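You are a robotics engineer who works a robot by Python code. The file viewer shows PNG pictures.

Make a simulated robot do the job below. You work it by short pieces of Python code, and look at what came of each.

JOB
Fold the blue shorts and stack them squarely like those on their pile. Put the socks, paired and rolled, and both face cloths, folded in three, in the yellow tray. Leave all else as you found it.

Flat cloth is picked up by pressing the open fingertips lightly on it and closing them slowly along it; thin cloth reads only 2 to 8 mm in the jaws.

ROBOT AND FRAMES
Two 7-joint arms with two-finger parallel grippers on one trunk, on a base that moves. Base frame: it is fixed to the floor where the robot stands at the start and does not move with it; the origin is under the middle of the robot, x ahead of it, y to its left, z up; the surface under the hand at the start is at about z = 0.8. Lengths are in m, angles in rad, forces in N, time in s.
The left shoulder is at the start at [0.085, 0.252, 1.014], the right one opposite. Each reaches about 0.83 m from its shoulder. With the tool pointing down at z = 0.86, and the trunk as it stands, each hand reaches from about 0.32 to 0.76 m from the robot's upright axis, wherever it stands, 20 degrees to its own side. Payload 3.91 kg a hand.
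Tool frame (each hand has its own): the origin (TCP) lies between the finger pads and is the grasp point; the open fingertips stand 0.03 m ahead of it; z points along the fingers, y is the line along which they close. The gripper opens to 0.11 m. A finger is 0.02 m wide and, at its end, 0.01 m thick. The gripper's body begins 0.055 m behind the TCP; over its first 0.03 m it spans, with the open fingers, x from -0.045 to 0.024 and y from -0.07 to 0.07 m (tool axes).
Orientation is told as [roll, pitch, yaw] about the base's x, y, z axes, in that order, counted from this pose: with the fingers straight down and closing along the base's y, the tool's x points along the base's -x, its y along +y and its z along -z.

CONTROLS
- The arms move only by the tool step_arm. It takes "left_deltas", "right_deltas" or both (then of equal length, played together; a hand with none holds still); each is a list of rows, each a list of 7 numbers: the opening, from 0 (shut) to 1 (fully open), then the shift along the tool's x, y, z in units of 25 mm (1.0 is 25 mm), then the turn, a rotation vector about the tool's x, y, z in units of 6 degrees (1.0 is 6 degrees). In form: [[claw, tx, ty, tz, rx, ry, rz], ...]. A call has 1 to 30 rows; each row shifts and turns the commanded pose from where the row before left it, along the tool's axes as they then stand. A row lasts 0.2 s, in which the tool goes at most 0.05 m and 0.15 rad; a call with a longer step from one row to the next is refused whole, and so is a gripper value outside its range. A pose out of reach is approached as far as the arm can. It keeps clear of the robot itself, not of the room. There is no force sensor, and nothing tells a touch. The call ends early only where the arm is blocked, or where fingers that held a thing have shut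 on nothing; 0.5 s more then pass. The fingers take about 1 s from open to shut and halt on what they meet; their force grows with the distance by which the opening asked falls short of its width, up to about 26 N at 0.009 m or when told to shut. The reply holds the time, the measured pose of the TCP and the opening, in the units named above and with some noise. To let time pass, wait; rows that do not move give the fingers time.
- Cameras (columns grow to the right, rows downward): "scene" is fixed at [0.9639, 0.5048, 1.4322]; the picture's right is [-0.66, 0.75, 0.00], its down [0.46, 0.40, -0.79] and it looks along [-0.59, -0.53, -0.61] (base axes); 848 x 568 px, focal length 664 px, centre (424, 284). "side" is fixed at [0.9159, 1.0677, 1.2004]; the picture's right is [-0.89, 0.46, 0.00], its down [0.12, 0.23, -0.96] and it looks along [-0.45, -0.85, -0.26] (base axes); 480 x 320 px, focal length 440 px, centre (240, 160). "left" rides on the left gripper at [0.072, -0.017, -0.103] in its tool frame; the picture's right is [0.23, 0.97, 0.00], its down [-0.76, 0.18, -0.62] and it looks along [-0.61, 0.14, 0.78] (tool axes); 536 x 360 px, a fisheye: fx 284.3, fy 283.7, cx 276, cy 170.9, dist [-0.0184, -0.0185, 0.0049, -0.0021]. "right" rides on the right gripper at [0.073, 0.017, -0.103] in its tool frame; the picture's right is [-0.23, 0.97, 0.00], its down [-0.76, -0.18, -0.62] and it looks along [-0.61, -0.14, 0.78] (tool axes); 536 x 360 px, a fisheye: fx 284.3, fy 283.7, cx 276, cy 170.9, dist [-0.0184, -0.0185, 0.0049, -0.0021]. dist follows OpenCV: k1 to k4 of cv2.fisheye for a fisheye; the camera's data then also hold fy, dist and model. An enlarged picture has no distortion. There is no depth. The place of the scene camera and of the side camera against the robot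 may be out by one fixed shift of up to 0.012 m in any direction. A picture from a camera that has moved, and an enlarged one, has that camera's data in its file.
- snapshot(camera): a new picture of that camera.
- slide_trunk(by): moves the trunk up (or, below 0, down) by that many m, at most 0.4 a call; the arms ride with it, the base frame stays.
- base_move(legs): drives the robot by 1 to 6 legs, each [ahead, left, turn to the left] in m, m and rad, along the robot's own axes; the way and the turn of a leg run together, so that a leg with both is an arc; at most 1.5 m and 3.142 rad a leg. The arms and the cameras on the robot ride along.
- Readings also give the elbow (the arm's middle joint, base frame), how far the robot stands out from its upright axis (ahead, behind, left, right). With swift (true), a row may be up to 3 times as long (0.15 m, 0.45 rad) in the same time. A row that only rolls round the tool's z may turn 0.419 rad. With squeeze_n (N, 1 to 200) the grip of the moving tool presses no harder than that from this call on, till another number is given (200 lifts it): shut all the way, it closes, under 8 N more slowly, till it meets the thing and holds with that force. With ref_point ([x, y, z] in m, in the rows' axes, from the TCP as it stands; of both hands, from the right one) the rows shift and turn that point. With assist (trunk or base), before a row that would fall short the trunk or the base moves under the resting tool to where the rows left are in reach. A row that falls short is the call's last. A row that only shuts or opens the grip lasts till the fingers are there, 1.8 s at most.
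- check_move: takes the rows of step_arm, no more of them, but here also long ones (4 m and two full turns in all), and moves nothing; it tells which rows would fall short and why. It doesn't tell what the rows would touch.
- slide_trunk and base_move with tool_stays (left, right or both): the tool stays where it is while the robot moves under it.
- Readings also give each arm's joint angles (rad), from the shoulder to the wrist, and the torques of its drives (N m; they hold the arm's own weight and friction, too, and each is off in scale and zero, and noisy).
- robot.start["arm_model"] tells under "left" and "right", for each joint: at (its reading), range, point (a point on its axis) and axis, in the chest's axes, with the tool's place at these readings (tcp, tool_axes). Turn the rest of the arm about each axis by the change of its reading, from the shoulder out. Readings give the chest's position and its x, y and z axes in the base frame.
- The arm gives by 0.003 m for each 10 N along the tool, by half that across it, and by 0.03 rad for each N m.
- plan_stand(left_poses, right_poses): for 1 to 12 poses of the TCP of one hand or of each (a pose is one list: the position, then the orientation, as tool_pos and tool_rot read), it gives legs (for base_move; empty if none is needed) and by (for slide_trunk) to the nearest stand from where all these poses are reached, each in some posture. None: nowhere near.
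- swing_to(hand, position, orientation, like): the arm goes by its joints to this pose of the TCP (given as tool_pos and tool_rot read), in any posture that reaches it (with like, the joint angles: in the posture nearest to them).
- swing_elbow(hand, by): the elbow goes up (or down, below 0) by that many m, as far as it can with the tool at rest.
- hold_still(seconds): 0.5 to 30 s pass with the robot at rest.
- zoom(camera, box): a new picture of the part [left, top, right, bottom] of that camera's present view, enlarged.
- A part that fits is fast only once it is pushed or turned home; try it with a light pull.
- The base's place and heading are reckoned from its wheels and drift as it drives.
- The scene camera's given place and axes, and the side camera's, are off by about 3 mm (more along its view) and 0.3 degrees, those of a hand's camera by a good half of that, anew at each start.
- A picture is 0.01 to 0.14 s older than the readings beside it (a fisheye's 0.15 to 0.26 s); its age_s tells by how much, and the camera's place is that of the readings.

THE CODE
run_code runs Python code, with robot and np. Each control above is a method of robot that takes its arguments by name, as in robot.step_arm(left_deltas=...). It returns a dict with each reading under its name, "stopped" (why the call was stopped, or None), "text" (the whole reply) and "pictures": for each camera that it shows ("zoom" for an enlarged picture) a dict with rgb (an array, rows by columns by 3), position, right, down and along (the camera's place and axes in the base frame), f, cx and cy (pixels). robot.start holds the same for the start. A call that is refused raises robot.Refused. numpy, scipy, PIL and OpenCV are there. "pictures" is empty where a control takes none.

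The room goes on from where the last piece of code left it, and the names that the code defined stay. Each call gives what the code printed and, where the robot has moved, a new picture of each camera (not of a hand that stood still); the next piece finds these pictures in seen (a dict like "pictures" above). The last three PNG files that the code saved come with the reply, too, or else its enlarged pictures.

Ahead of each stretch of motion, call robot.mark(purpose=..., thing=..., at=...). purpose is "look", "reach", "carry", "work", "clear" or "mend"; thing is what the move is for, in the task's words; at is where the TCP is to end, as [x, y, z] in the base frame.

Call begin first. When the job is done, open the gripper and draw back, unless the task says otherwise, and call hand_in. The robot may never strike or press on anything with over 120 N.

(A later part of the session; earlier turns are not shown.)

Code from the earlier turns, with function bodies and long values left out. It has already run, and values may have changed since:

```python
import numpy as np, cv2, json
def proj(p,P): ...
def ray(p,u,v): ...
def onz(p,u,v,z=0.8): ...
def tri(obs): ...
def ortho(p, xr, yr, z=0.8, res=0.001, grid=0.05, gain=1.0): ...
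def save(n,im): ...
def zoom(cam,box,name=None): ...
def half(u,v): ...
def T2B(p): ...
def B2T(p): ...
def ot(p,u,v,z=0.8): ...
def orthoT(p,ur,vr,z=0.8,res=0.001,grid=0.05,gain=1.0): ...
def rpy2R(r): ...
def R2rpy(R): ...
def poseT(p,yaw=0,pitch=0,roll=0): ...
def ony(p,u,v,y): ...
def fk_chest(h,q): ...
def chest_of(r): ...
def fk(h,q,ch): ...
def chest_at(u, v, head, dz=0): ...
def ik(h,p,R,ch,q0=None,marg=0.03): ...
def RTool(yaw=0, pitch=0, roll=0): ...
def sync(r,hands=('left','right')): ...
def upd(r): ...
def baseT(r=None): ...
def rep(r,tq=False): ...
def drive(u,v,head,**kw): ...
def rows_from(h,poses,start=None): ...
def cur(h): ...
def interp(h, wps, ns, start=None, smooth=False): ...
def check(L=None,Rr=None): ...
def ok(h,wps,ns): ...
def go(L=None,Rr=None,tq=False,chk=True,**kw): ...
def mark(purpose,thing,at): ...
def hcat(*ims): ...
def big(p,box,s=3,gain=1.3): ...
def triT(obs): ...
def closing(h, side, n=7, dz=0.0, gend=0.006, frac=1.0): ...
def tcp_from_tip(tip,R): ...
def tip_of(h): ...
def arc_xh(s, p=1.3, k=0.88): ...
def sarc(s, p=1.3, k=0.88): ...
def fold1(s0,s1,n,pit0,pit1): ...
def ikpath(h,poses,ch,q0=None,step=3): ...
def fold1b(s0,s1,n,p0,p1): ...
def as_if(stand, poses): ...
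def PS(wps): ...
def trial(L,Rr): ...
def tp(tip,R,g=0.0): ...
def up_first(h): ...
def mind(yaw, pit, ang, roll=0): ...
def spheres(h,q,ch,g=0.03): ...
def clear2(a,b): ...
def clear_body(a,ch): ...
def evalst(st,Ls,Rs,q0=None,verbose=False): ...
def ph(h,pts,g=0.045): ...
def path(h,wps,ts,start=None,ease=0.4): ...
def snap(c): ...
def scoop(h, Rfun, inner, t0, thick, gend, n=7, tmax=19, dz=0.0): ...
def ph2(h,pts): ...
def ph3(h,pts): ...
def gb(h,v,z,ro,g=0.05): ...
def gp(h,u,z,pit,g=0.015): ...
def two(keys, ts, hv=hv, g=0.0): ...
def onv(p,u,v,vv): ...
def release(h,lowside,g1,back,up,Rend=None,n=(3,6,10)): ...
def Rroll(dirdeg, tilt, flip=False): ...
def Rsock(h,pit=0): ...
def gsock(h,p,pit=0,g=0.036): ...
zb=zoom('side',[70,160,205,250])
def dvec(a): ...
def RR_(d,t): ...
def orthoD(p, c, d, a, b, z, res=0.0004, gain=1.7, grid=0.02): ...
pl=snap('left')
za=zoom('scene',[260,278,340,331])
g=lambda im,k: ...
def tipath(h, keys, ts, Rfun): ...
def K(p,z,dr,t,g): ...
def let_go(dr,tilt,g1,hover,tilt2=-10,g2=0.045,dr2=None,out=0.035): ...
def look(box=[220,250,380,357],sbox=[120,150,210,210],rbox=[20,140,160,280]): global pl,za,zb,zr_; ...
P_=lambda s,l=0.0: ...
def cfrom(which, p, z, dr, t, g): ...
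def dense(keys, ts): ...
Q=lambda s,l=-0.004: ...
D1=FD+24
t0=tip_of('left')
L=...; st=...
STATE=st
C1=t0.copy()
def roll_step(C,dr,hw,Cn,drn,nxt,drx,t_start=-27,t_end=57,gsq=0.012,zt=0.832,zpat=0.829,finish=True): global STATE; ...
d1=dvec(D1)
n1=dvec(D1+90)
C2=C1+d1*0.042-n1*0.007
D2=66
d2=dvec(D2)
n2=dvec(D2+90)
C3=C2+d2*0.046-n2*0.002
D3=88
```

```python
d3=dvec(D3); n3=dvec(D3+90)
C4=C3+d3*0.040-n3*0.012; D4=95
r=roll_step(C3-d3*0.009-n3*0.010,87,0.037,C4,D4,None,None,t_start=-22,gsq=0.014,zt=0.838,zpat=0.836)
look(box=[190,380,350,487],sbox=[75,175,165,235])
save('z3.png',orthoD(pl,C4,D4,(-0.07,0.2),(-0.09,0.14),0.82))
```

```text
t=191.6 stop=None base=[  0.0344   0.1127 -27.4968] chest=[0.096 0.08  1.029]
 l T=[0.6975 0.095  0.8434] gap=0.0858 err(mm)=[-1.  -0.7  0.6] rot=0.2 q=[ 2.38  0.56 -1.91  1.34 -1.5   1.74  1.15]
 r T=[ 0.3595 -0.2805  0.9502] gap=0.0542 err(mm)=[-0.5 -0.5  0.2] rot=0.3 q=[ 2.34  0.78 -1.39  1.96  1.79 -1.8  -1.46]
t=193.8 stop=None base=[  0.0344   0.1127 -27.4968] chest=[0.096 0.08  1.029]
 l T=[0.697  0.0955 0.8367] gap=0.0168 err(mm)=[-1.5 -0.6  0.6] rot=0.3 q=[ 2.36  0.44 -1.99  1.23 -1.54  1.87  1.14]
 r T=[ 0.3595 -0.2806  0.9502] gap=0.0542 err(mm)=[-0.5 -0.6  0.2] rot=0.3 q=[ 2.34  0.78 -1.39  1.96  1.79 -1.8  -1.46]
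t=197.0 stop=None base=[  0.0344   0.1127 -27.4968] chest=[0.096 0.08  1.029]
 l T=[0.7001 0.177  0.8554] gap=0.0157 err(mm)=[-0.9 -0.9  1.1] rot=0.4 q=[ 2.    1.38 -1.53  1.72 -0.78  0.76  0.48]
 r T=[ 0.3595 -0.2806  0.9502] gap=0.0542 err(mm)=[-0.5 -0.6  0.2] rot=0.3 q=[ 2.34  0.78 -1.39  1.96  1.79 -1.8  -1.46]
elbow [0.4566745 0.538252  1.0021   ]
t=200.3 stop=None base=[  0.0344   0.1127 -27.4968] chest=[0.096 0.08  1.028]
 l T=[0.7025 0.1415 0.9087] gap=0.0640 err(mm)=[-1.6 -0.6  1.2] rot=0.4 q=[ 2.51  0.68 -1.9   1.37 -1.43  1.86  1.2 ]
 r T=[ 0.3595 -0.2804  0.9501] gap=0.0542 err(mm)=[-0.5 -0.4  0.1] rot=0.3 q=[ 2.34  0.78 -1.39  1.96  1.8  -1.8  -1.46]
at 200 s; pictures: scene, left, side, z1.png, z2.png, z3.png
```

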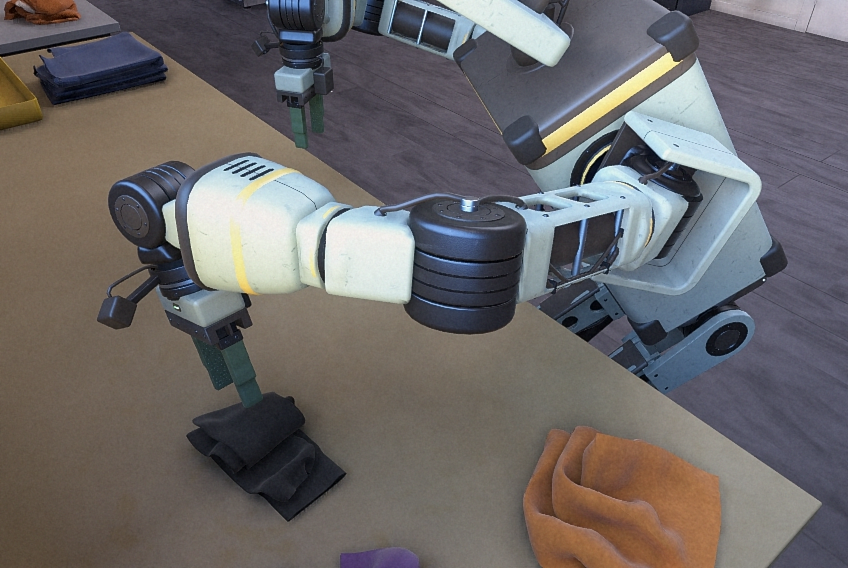

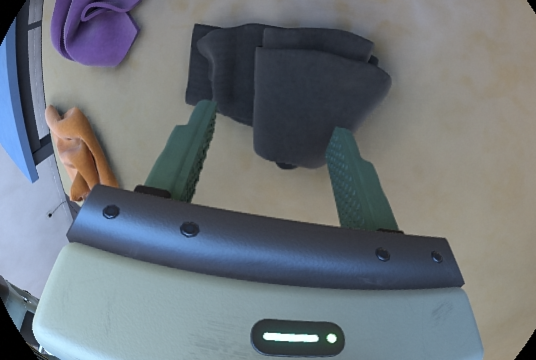

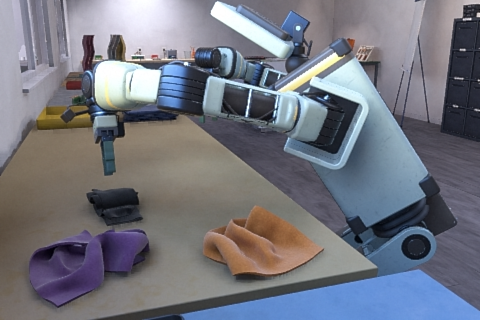

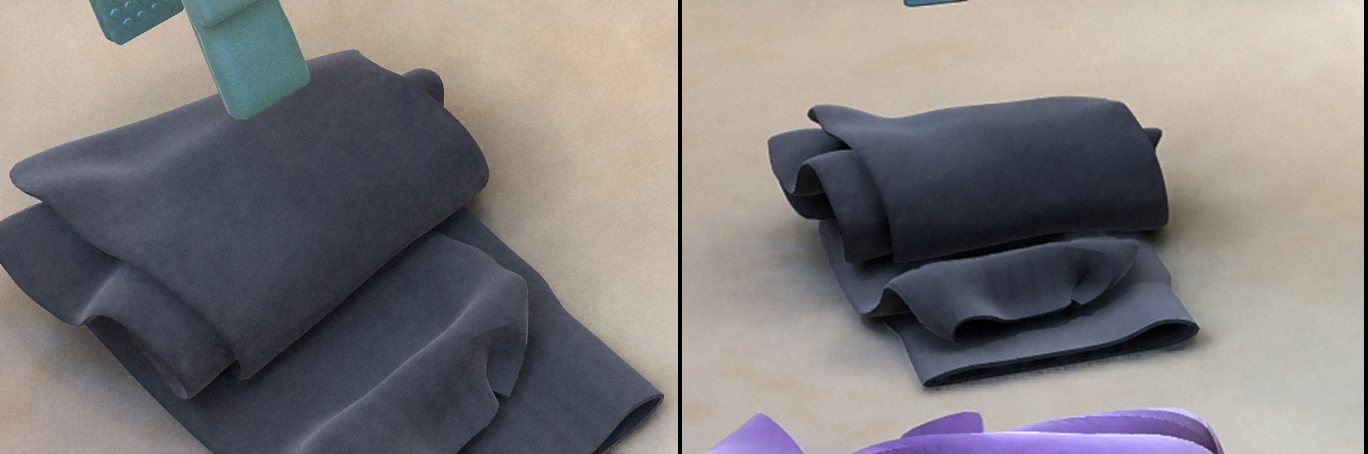

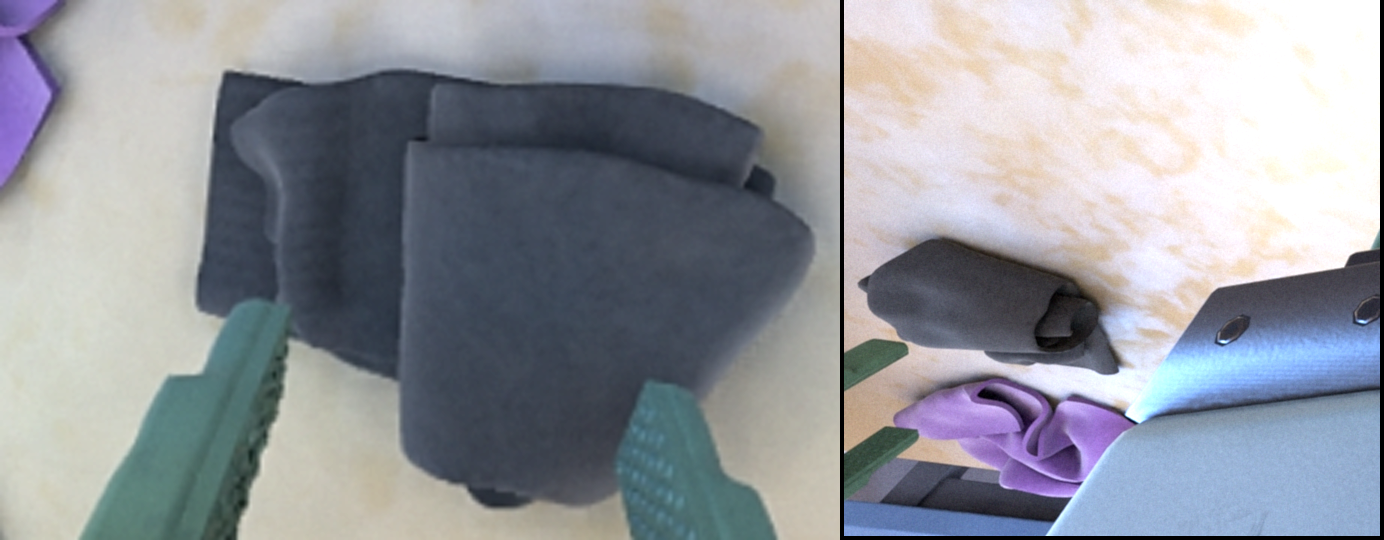

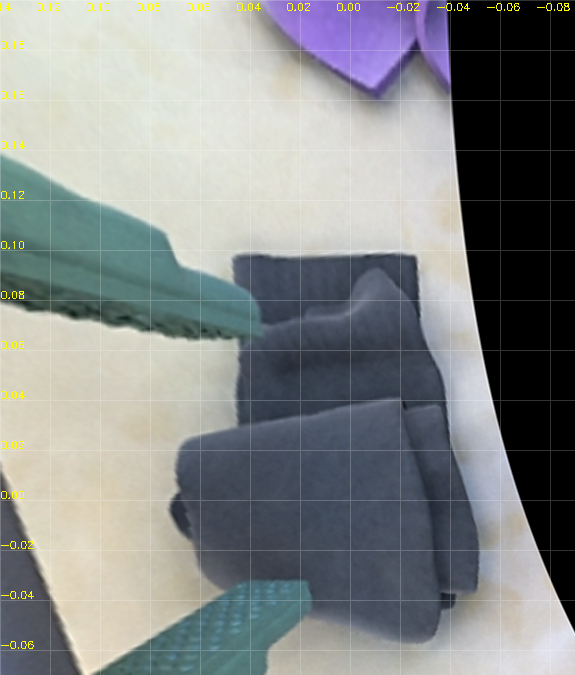

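```python
d4=dvec(D4); n4=dvec(D4+90)
C5=C4+d4*0.03+n4*0.003; D5=92
r=roll_step(C4-d4*0.005+n4*0.003,93,0.041,C5,D5,None,None,t_start=-20,gsq=0.016,zt=0.84,zpat=0.846)
look(box=[190,390,350,497],sbox=[75,175,165,235])
save('z3.png',orthoD(pl,C5,D5,(-0.07,0.2),(-0.09,0.14),0.82))
```

```text
t=202.2 stop=None base=[  0.0344   0.1127 -27.4968] chest=[0.096 0.08  1.028]
 l T=[0.6998 0.14   0.8439] gap=0.0945 err(mm)=[-1.2 -0.6  1.1] rot=0.3 q=[ 2.4   0.7  -1.91  1.43 -1.5   1.73  1.21]
 r T=[ 0.3594 -0.2806  0.9503] gap=0.0542 err(mm)=[-0.6 -0.6  0.3] rot=0.3 q=[ 2.34  0.78 -1.39  1.96  1.8  -1.8  -1.46]
t=204.3 stop=None base=[  0.0344   0.1127 -27.4968] chest=[0.096 0.08  1.03 ]
 l T=[0.6997 0.1382 0.8361] gap=0.0185 err(mm)=[-1.3 -0.7  0.6] rot=0.2 q=[ 2.39  0.53 -2.04  1.29 -1.5   1.86  1.2 ]
 r T=[ 0.3594 -0.2806  0.9503] gap=0.0542 err(mm)=[-0.6 -0.6  0.3] rot=0.3 q=[ 2.34  0.78 -1.39  1.96  1.79 -1.8  -1.46]
t=207.5 stop=None base=[  0.0345   0.1127 -27.4968] chest=[0.096 0.08  1.03 ]
 l T=[0.6955 0.2067 0.857 ] gap=0.0178 err(mm)=[-1.1 -0.9  0.7] rot=0.3 q=[ 2.06  1.43 -1.61  1.68 -0.68  0.85  0.34]
 r T=[ 0.3595 -0.2806  0.9502] gap=0.0542 err(mm)=[-0.5 -0.6  0.2] rot=0.3 q=[ 2.34  0.78 -1.39  1.96  1.79 -1.8  -1.46]
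elbow [0.44572674 0.5475141  1.0079    ]
t=210.8 stop=None base=[  0.0344   0.1127 -27.4968] chest=[0.096 0.08  1.028]
 l T=[0.697  0.1704 0.9084] gap=0.0640 err(mm)=[-0.8 -1.3  0.9] rot=0.5 q=[ 2.5   0.77 -1.87  1.47 -1.48  1.87  1.16]
 r T=[ 0.3594 -0.2805  0.9503] gap=0.0542 err(mm)=[-0.6 -0.5  0.3] rot=0.3 q=[ 2.34  0.78 -1.39  1.96  1.8  -1.8  -1.46]
at 211 s; pictures: scene, left, side, z1.png, z2.png, z3.png
```

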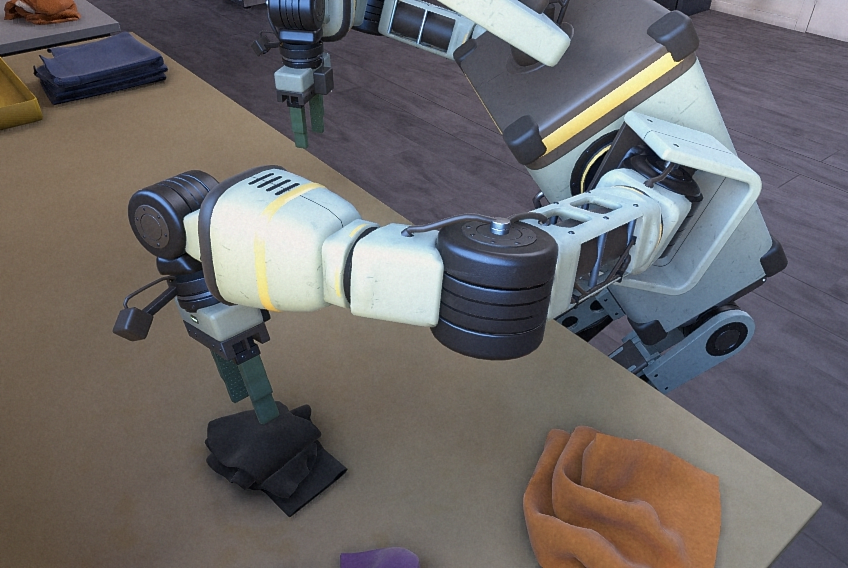

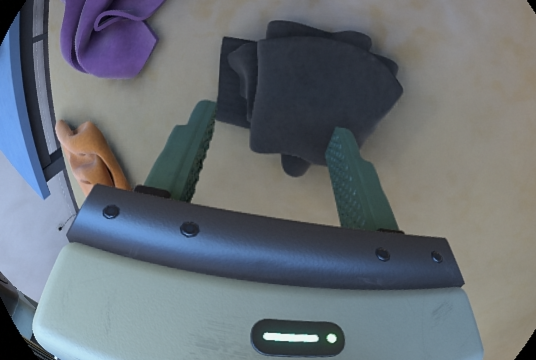

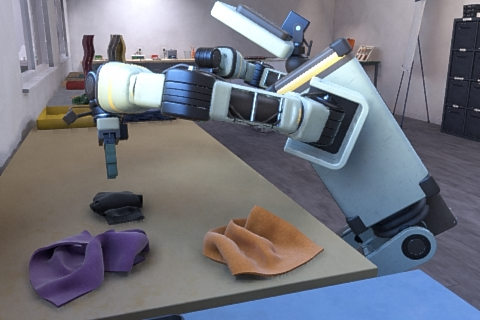

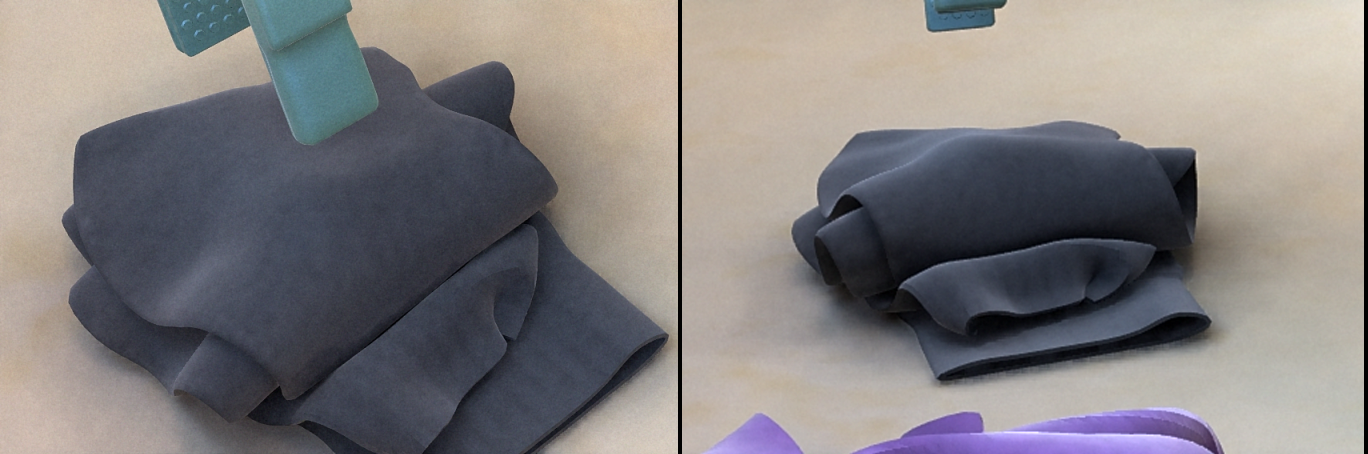

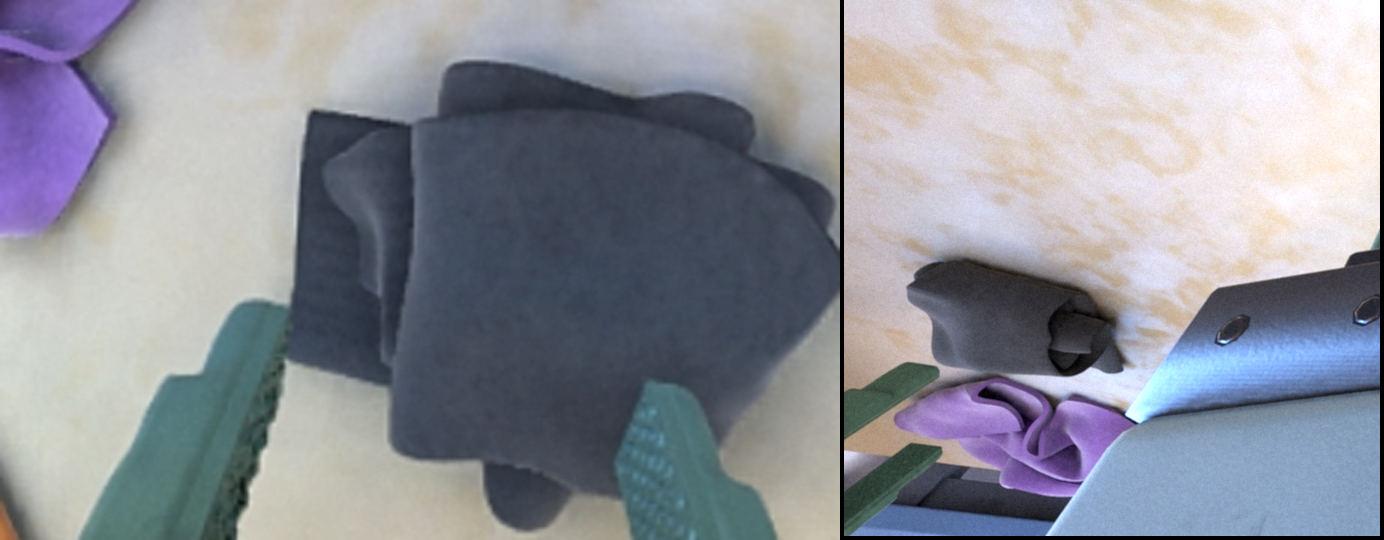

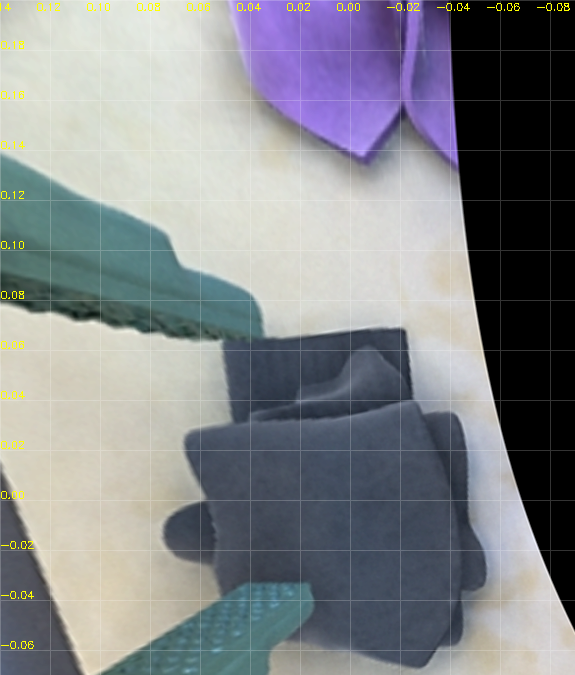

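```python
f=lambda x,y:((x-682)/1.42,y/1.42)
print('top',onv(zb,*f(980,135),0.2),onv(zb,*f(1070,122),0.14))
e=lambda x,y:(x/0.8,y/0.8)
for n,a,b_ in [('rear top outer',(82,136),(855,133)),('stub',(500,63),(1195,149)),('cuff in',(667,338),(1211,321)),('front outer',(285,398),(872,268)),('rear inner',(385,50),(1100,126))]:
    print(n,triT([(za,*e(*a)),(zb,*f(*b_))]))
z=zoom('right',[25,200,105,260]); save('z1.png',np.clip(cv2.resize(z['rgb'],None,fx=1.5,fy=1.5,interpolation=cv2.INTER_CUBIC)*2.2,0,255).astype(np.uint8))
z=zoom('scene',[195,395,355,525]); save('z2.png',np.clip(z['rgb']*2.0,0,255).astype(np.uint8))
```

```text
top [0.703 0.2   0.859] [0.673 0.14  0.84 ]
rear top outer (array([0.7387, 0.1029, 0.8318]), array([0.0025, 0.0025]))
stub (array([0.6334, 0.1498, 0.8303]), array([0.0014, 0.0014]))
cuff in (array([0.6395, 0.242 , 0.8067]), array([0.0011, 0.0011]))
front outer (array([0.7343, 0.2093, 0.8242]), array([0.0035, 0.0035]))
rear inner (array([0.6604, 0.131 , 0.8359]), array([0.0034, 0.0034]))
at 211 s; pictures: z1.png, z2.png
```

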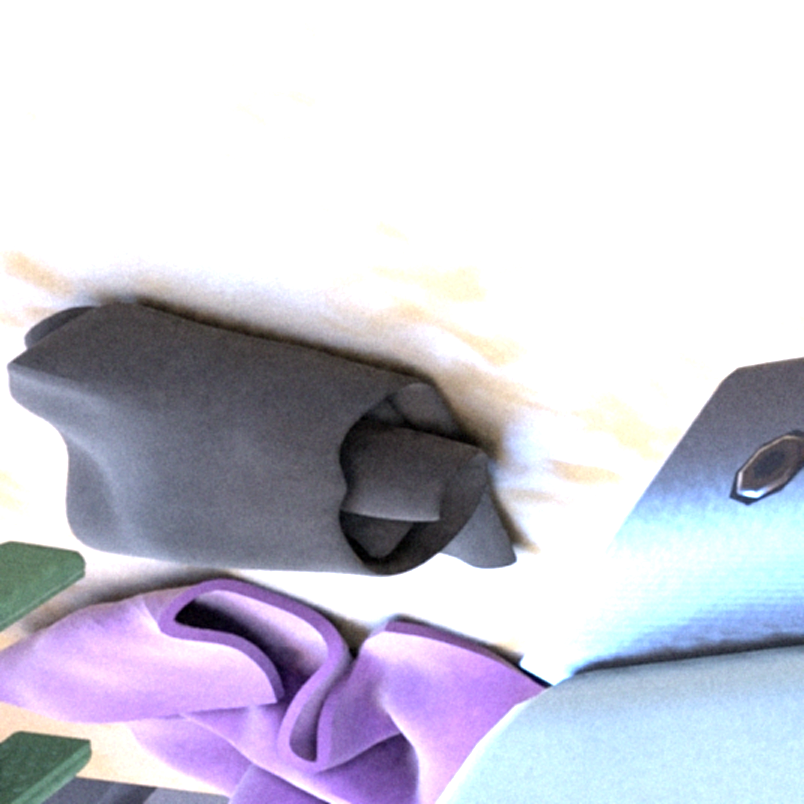

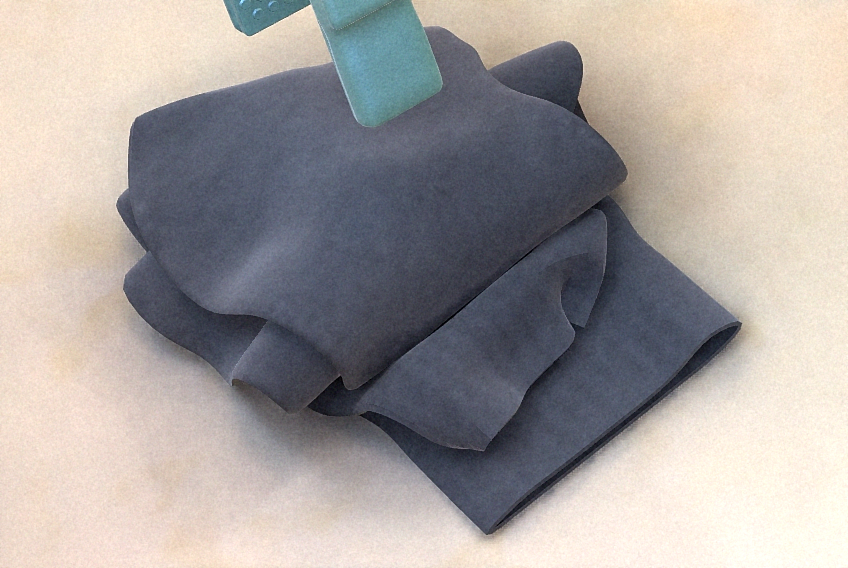

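```python
d5=dvec(D5); n5=dvec(D5+90); G=C5+n5*0.005
L,STATE=dense([('F',G+d5*0.038,0.868,D5,-6,0.068),('F',G+d5*0.038,0.817,D5,-4,0.068)],[3,6])
mark('mend','socks',B2T(L[-1][0])); r=go(L)
look(box=[190,390,350,497],sbox=[75,175,165,235])
```

```text
t=213.0 stop=None base=[  0.0344   0.1127 -27.4968] chest=[0.096 0.08  1.028]
 l T=[0.6906 0.1876 0.8462] gap=0.0672 err(mm)=[-1.7 -0.7  1.6] rot=0.2 q=[ 2.38  1.   -1.8   1.65 -1.5   1.57  1.15]
 r T=[ 0.3594 -0.2806  0.9503] gap=0.0542 err(mm)=[-0.6 -0.6  0.3] rot=0.3 q=[ 2.34  0.78 -1.39  1.96  1.8  -1.8  -1.46]
at 213 s; pictures: scene, left, side, z1.png, z2.png
```

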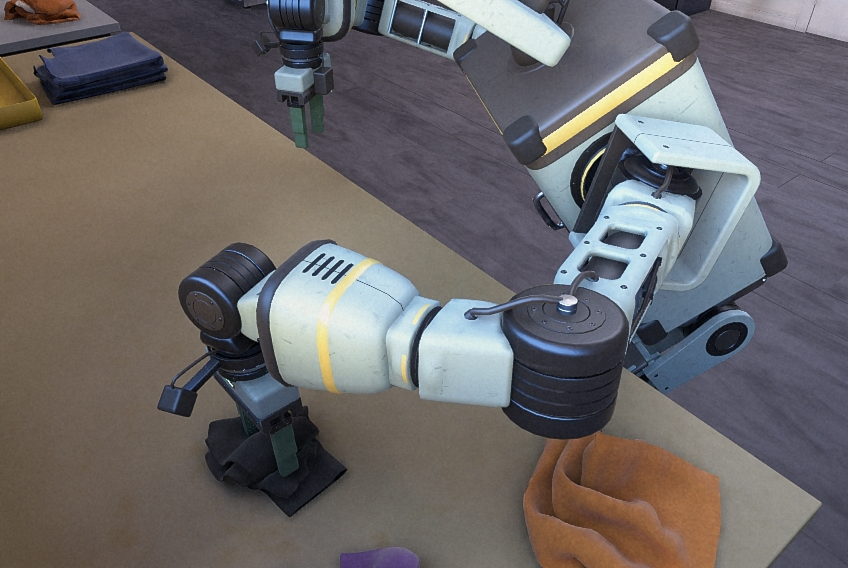

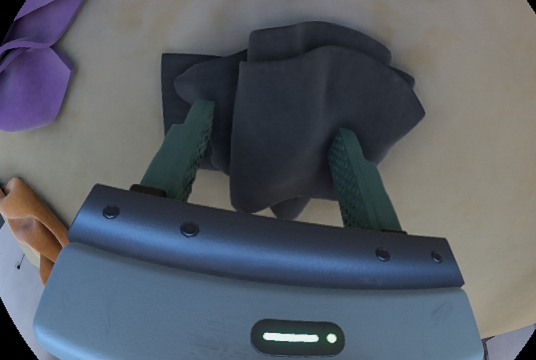

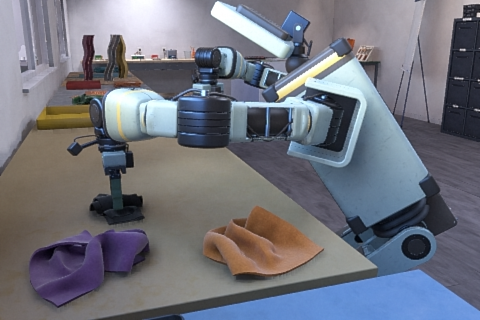

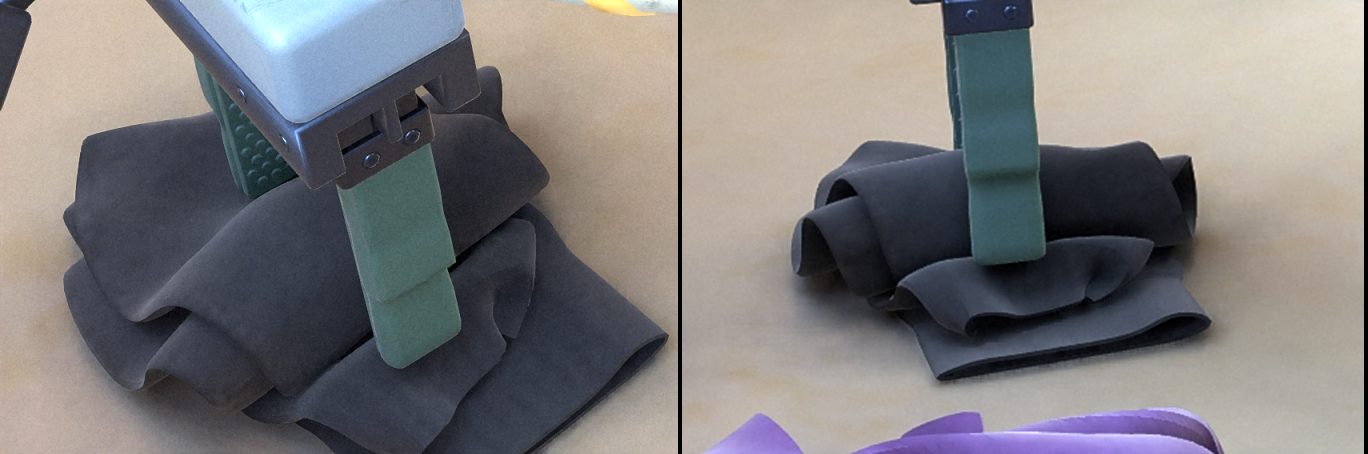

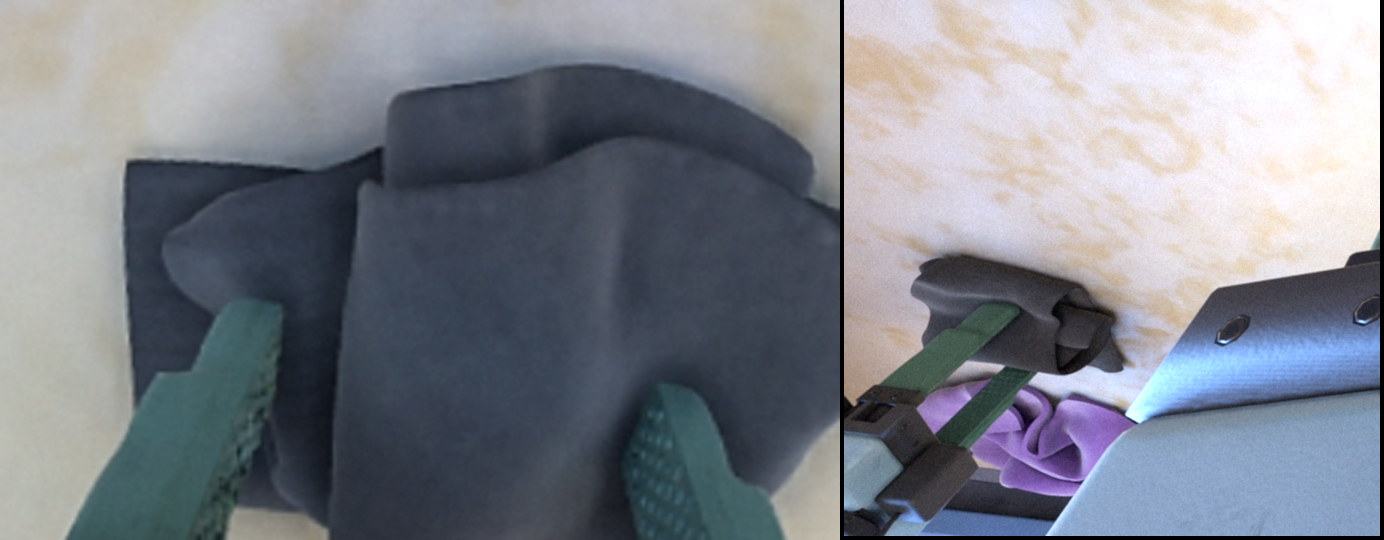

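```python
look(box=[190,390,350,497], sbox=[75,175,165,235])
```

```text
at 213 s; pictures: z1.png, z2.png
```

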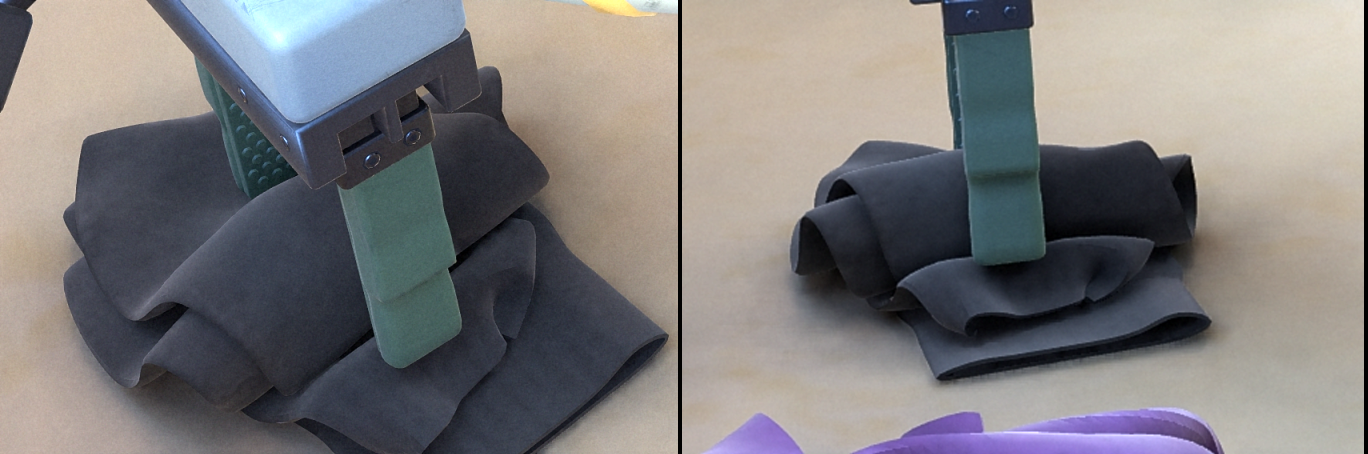

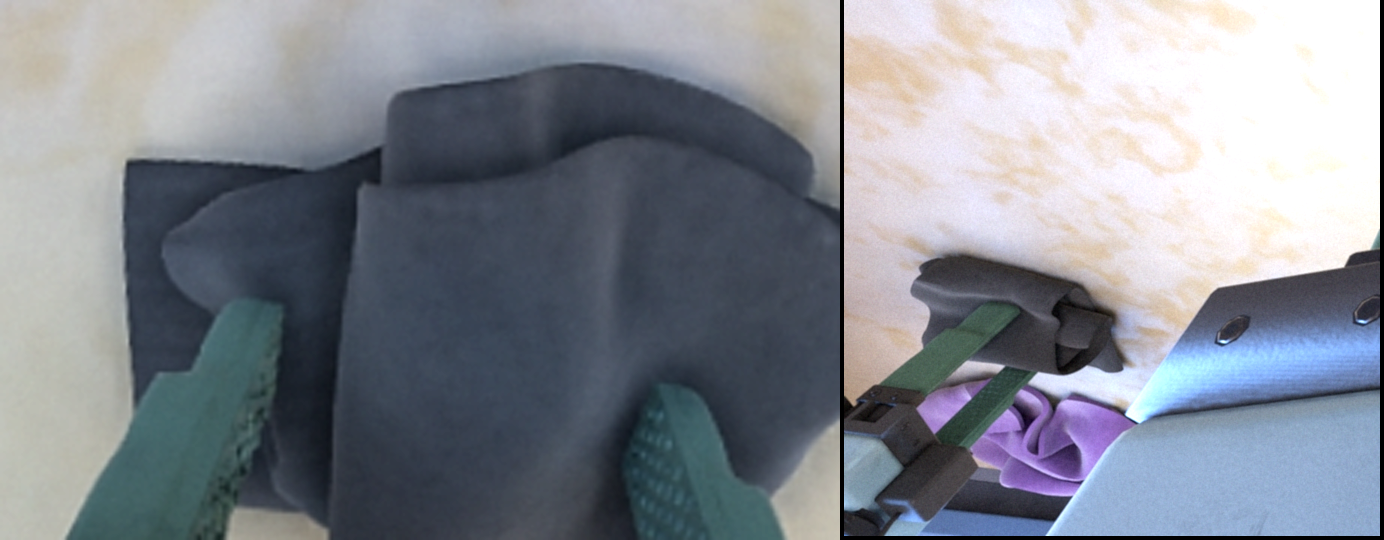

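```python
print(STATE, cur('left')[0], tip_of('left'), G, d5, n5, C5)
```

```text
[92.0, -4.0, 0.068] [0.69222597 0.1883106  0.8445552 ] [0.69215293 0.19040202 0.81462828] [0.69229542 0.18632169 0.        ] [-0.0348995   0.99939083  0.        ] [-0.99939083 -0.0348995   0.        ] [0.69729237 0.18649618 0.        ]
at 213 s; pictures: none, as the robot has not moved
```

```python
D5=92
L,STATE=dense([('F',G+d5*0.027,0.8165,D5,-3,0.047),('F',G+d5*0.015,0.812,D5,0,0.020),('F',G+d5*0.012,0.812,D5,0,0.014)],[3,3,2])
mark('work','socks',B2T(L[-1][0])); r=go(L)
look(box=[190,390,350,497], sbox=[75,175,165,235])
```

```text
t=215.4 stop=None base=[  0.0344   0.1127 -27.4968] chest=[0.096 0.08  1.029]
 l T=[0.6906 0.1898 0.8433] gap=0.0136 err(mm)=[-1.5 -1.6  1.3] rot=0.1 q=[ 2.38  1.04 -1.8   1.66 -1.48  1.51  1.13]
 r T=[ 0.3593 -0.2806  0.9503] gap=0.0542 err(mm)=[-0.7 -0.6  0.3] rot=0.3 q=[ 2.34  0.78 -1.39  1.96  1.79 -1.8  -1.46]
at 215 s; pictures: scene, left, side, z1.png, z2.png
```

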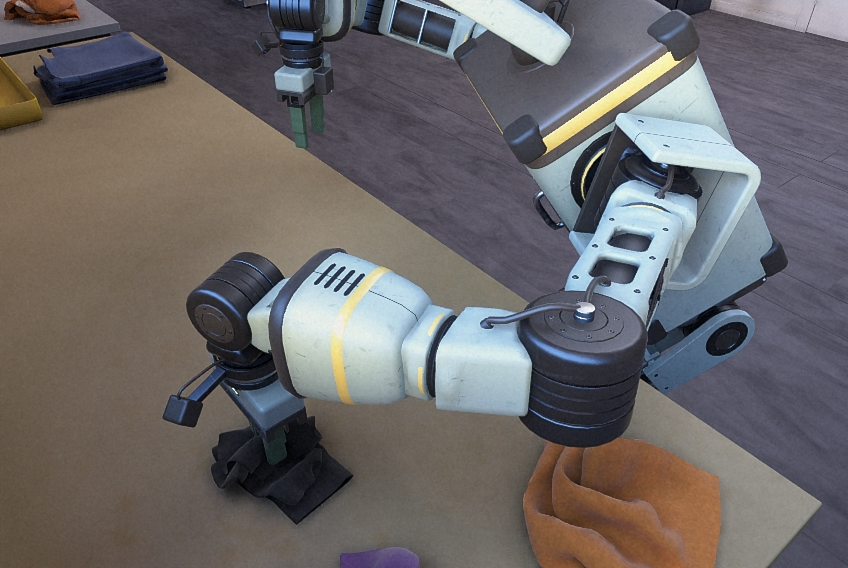

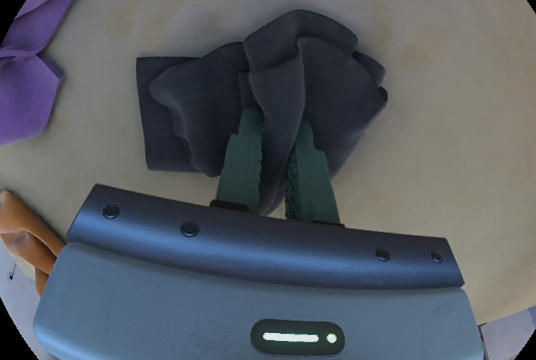

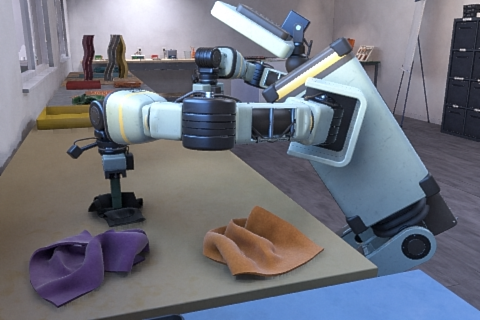

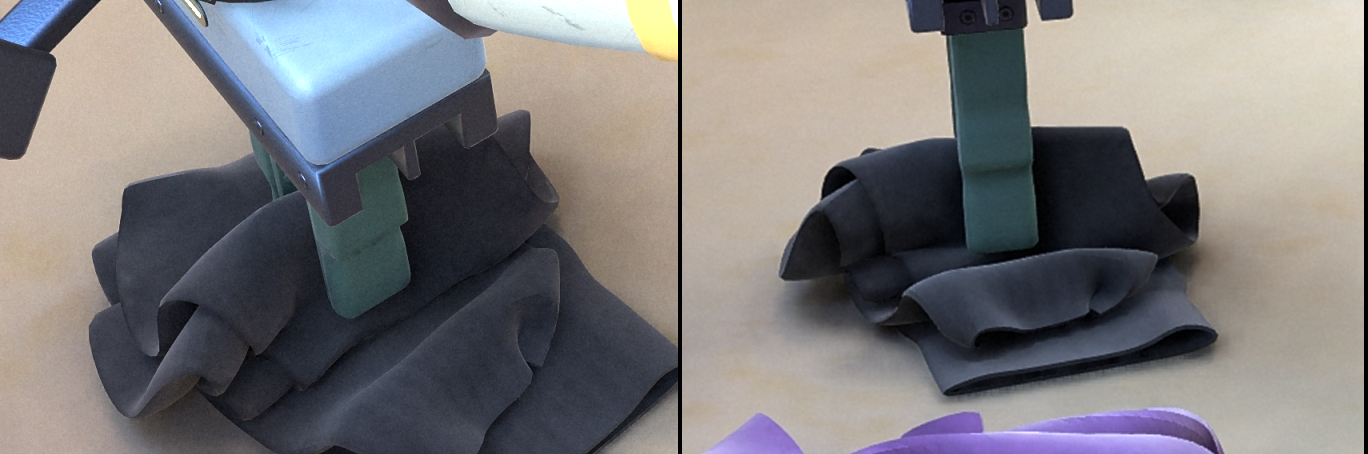

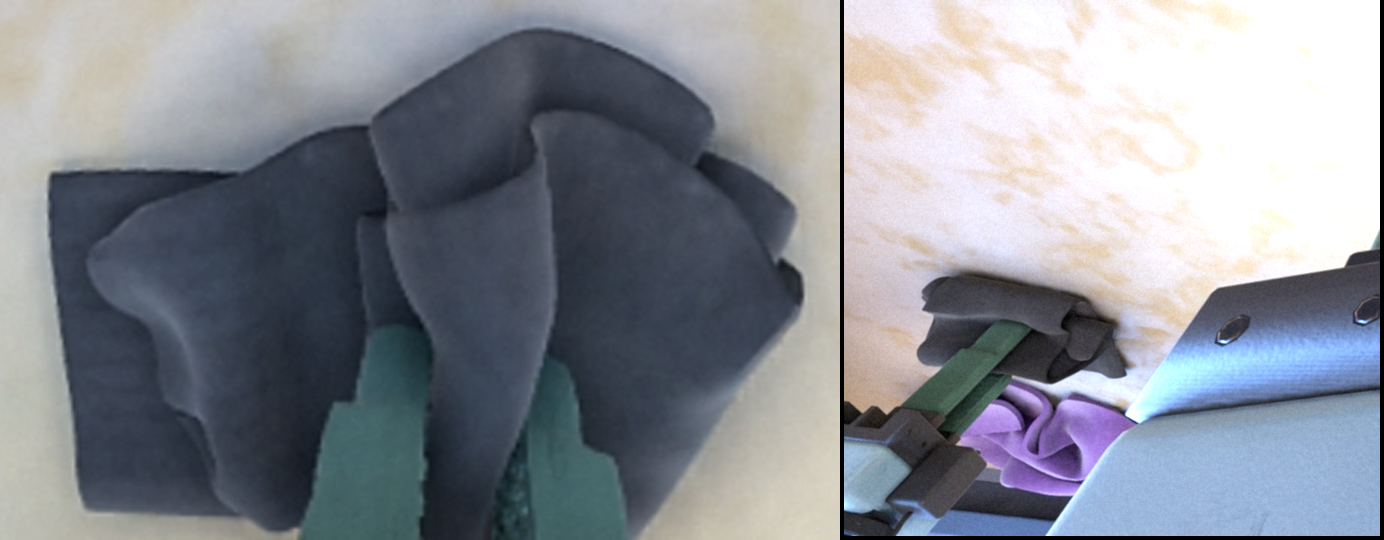

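```python
g=lambda im,k: np.clip(im*float(k),0,255).astype(np.uint8)
a=zoom('scene',[200,430,300,510]); b=zoom('right',[25,195,110,255]); c=zoom('left',[190,0,400,150])
save('a.png',g(a['rgb'],2.0)); save('b.png',g(b['rgb'],1.8)); save('c.png',g(c['rgb'],1.8))
```

```text
at 215 s; pictures: a.png, b.png, c.png
```

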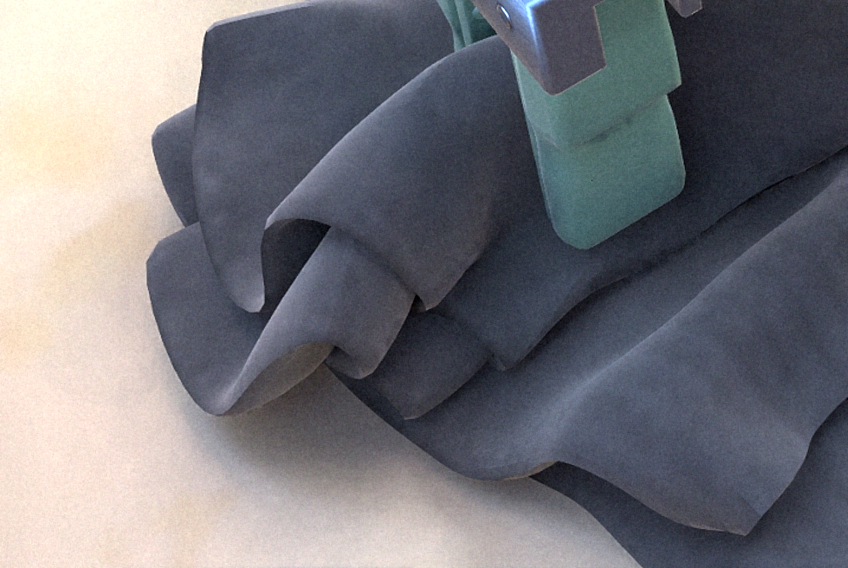

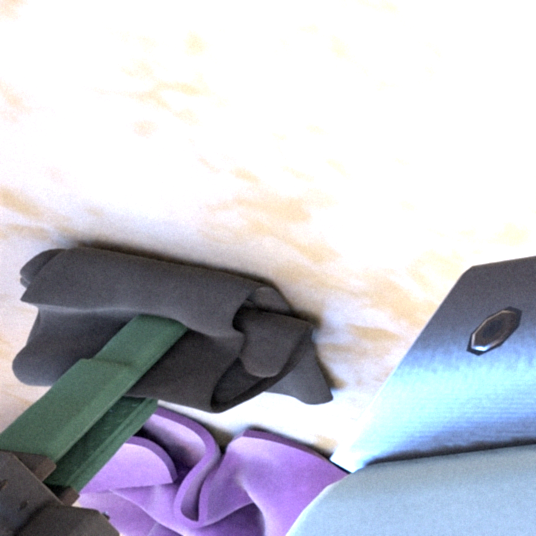

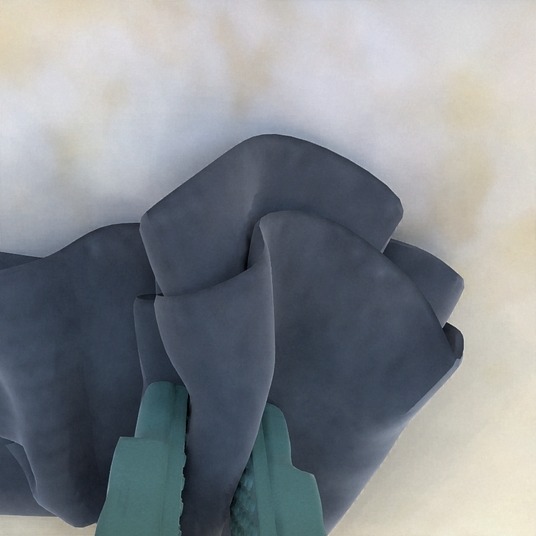

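```python
p,R,g_=cur('left')
L=[(T2B(p+[0,0,0.001]),R,0.007),(T2B(p+[0,0,0.002]),R,0.002),(T2B(p+[0,0,0.003]),R,0.0)]
mark('work','socks',p); r=go(L)
look(box=[190,390,350,497], sbox=[75,175,165,235])
ps=robot.start['pictures']['scene']; save('s0.png',ps['rgb'])
```

```text
t=216.8 stop=None base=[  0.0344   0.1127 -27.4968] chest=[0.096 0.08  1.029]
 l T=[0.6906 0.1905 0.8462] gap=0.0095 err(mm)=[-1.5 -0.8  1.2] rot=0.2 q=[ 2.38  1.04 -1.8   1.67 -1.47  1.51  1.13]
 r T=[ 0.3594 -0.2806  0.9503] gap=0.0542 err(mm)=[-0.6 -0.6  0.3] rot=0.3 q=[ 2.34  0.78 -1.39  1.96  1.79 -1.8  -1.46]
at 217 s; pictures: scene, left, side, z1.png, z2.png, s0.png
```

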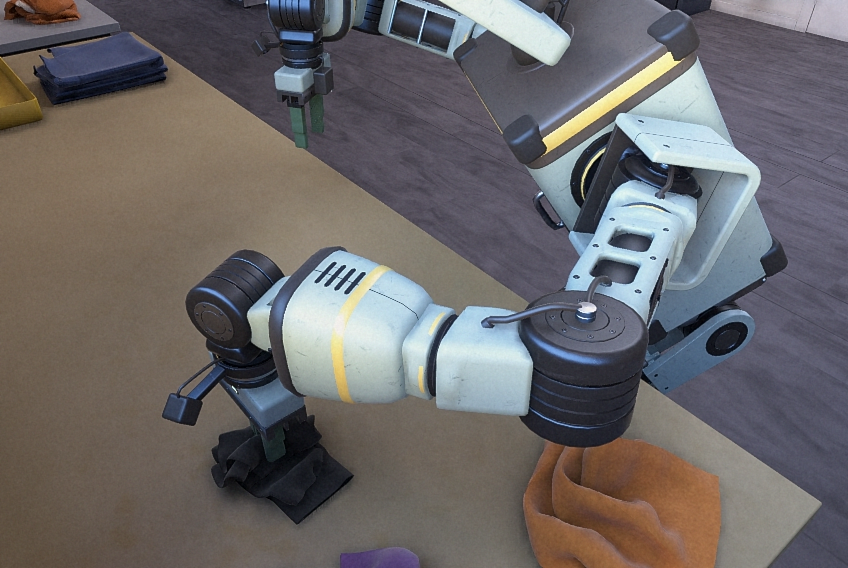

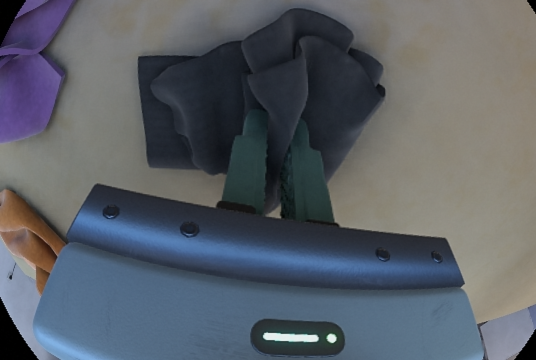

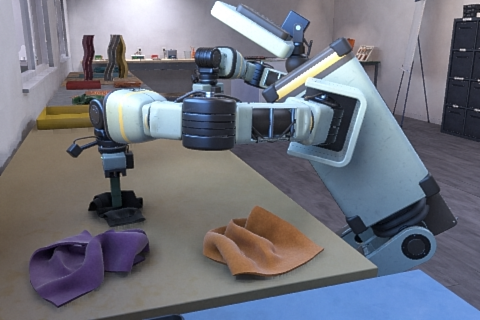

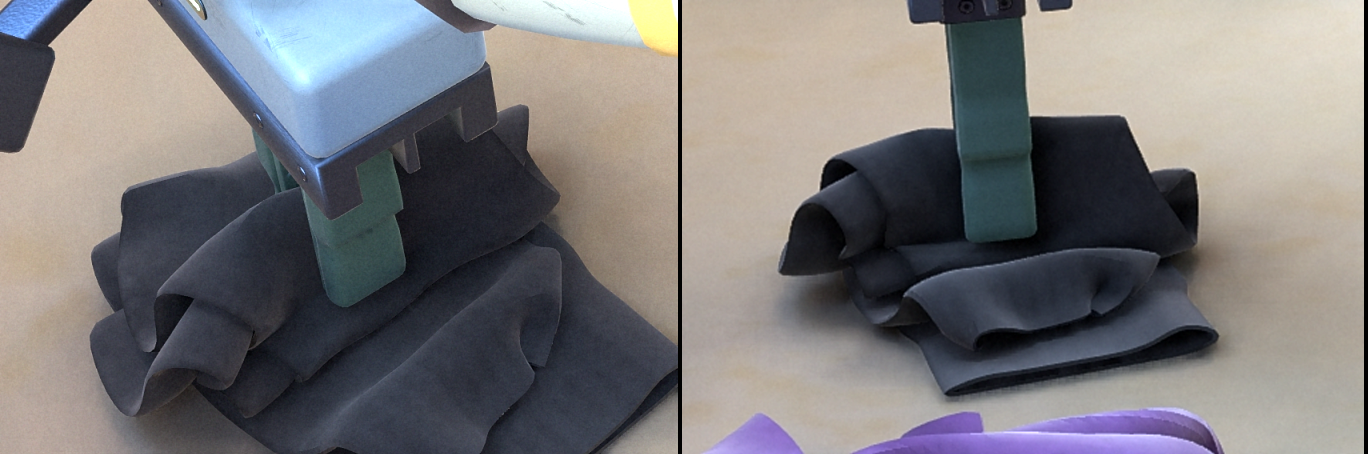

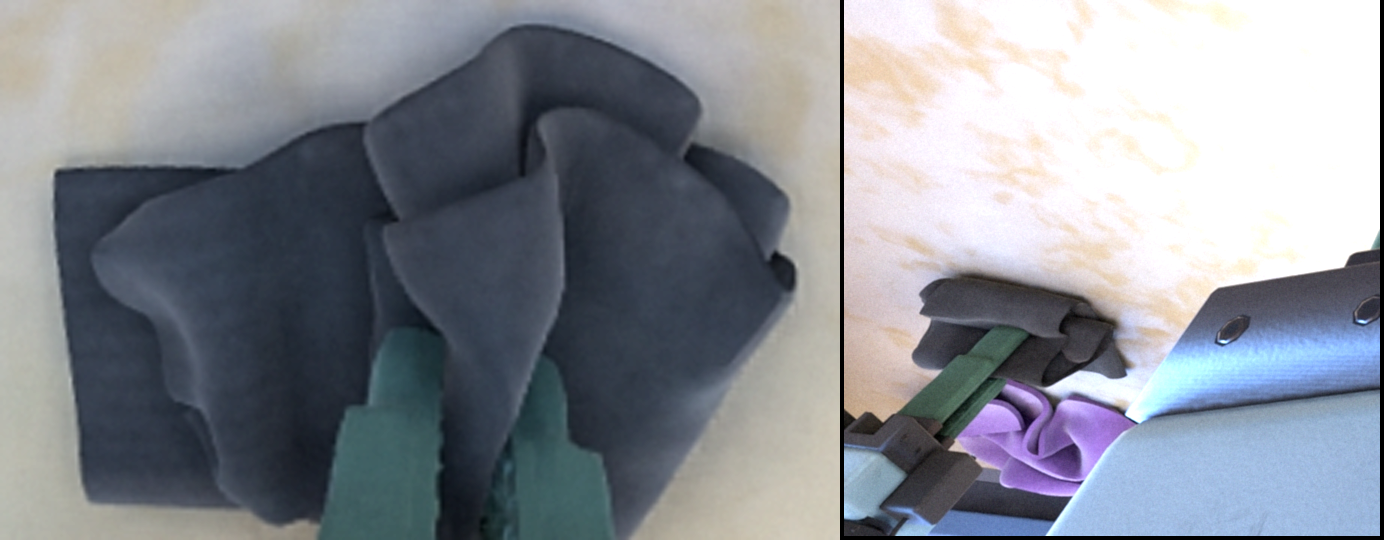

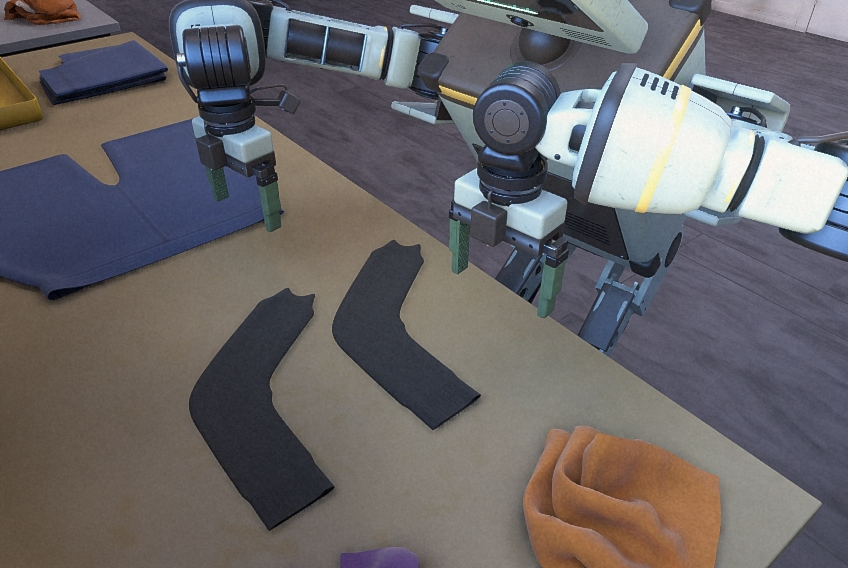

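```python
pts=[(297,295),(232,395),(300,510)]
P=[ot(ps,*q) for q in pts]; print(P,[np.linalg.norm(P[i+1]-P[i]) for i in range(2)])
print('outer',[np.linalg.norm(ot(ps,*a)-ot(ps,*b)) for a,b in [((262,302),(192,400)),((192,400),(268,529))]],'inner',[np.linalg.norm(ot(ps,*a)-ot(ps,*b)) for a,b in [((314,310),(271,385)),((271,385),(333,488))]])
im=orthoD(pl,G,92,(-0.12,0.14),(-0.12,0.1),0.805)
print(type(im))
try: save('o.png',im)
except Exception as e: print(e)
```

```text
[array([ 0.5184, -0.0803,  0.8   ]), array([0.6878, 0.0482, 0.8   ]), array([0.705 , 0.2493, 0.8   ])] [np.float64(0.21262316430718456), np.float64(0.201834214146165)]
outer [np.float64(0.20424025068531426), np.float64(0.22410042391749282)] inner [np.float64(0.1569772594995848), np.float64(0.18548552504171317)]
<class 'numpy.ndarray'>
at 217 s; pictures: o.png
```

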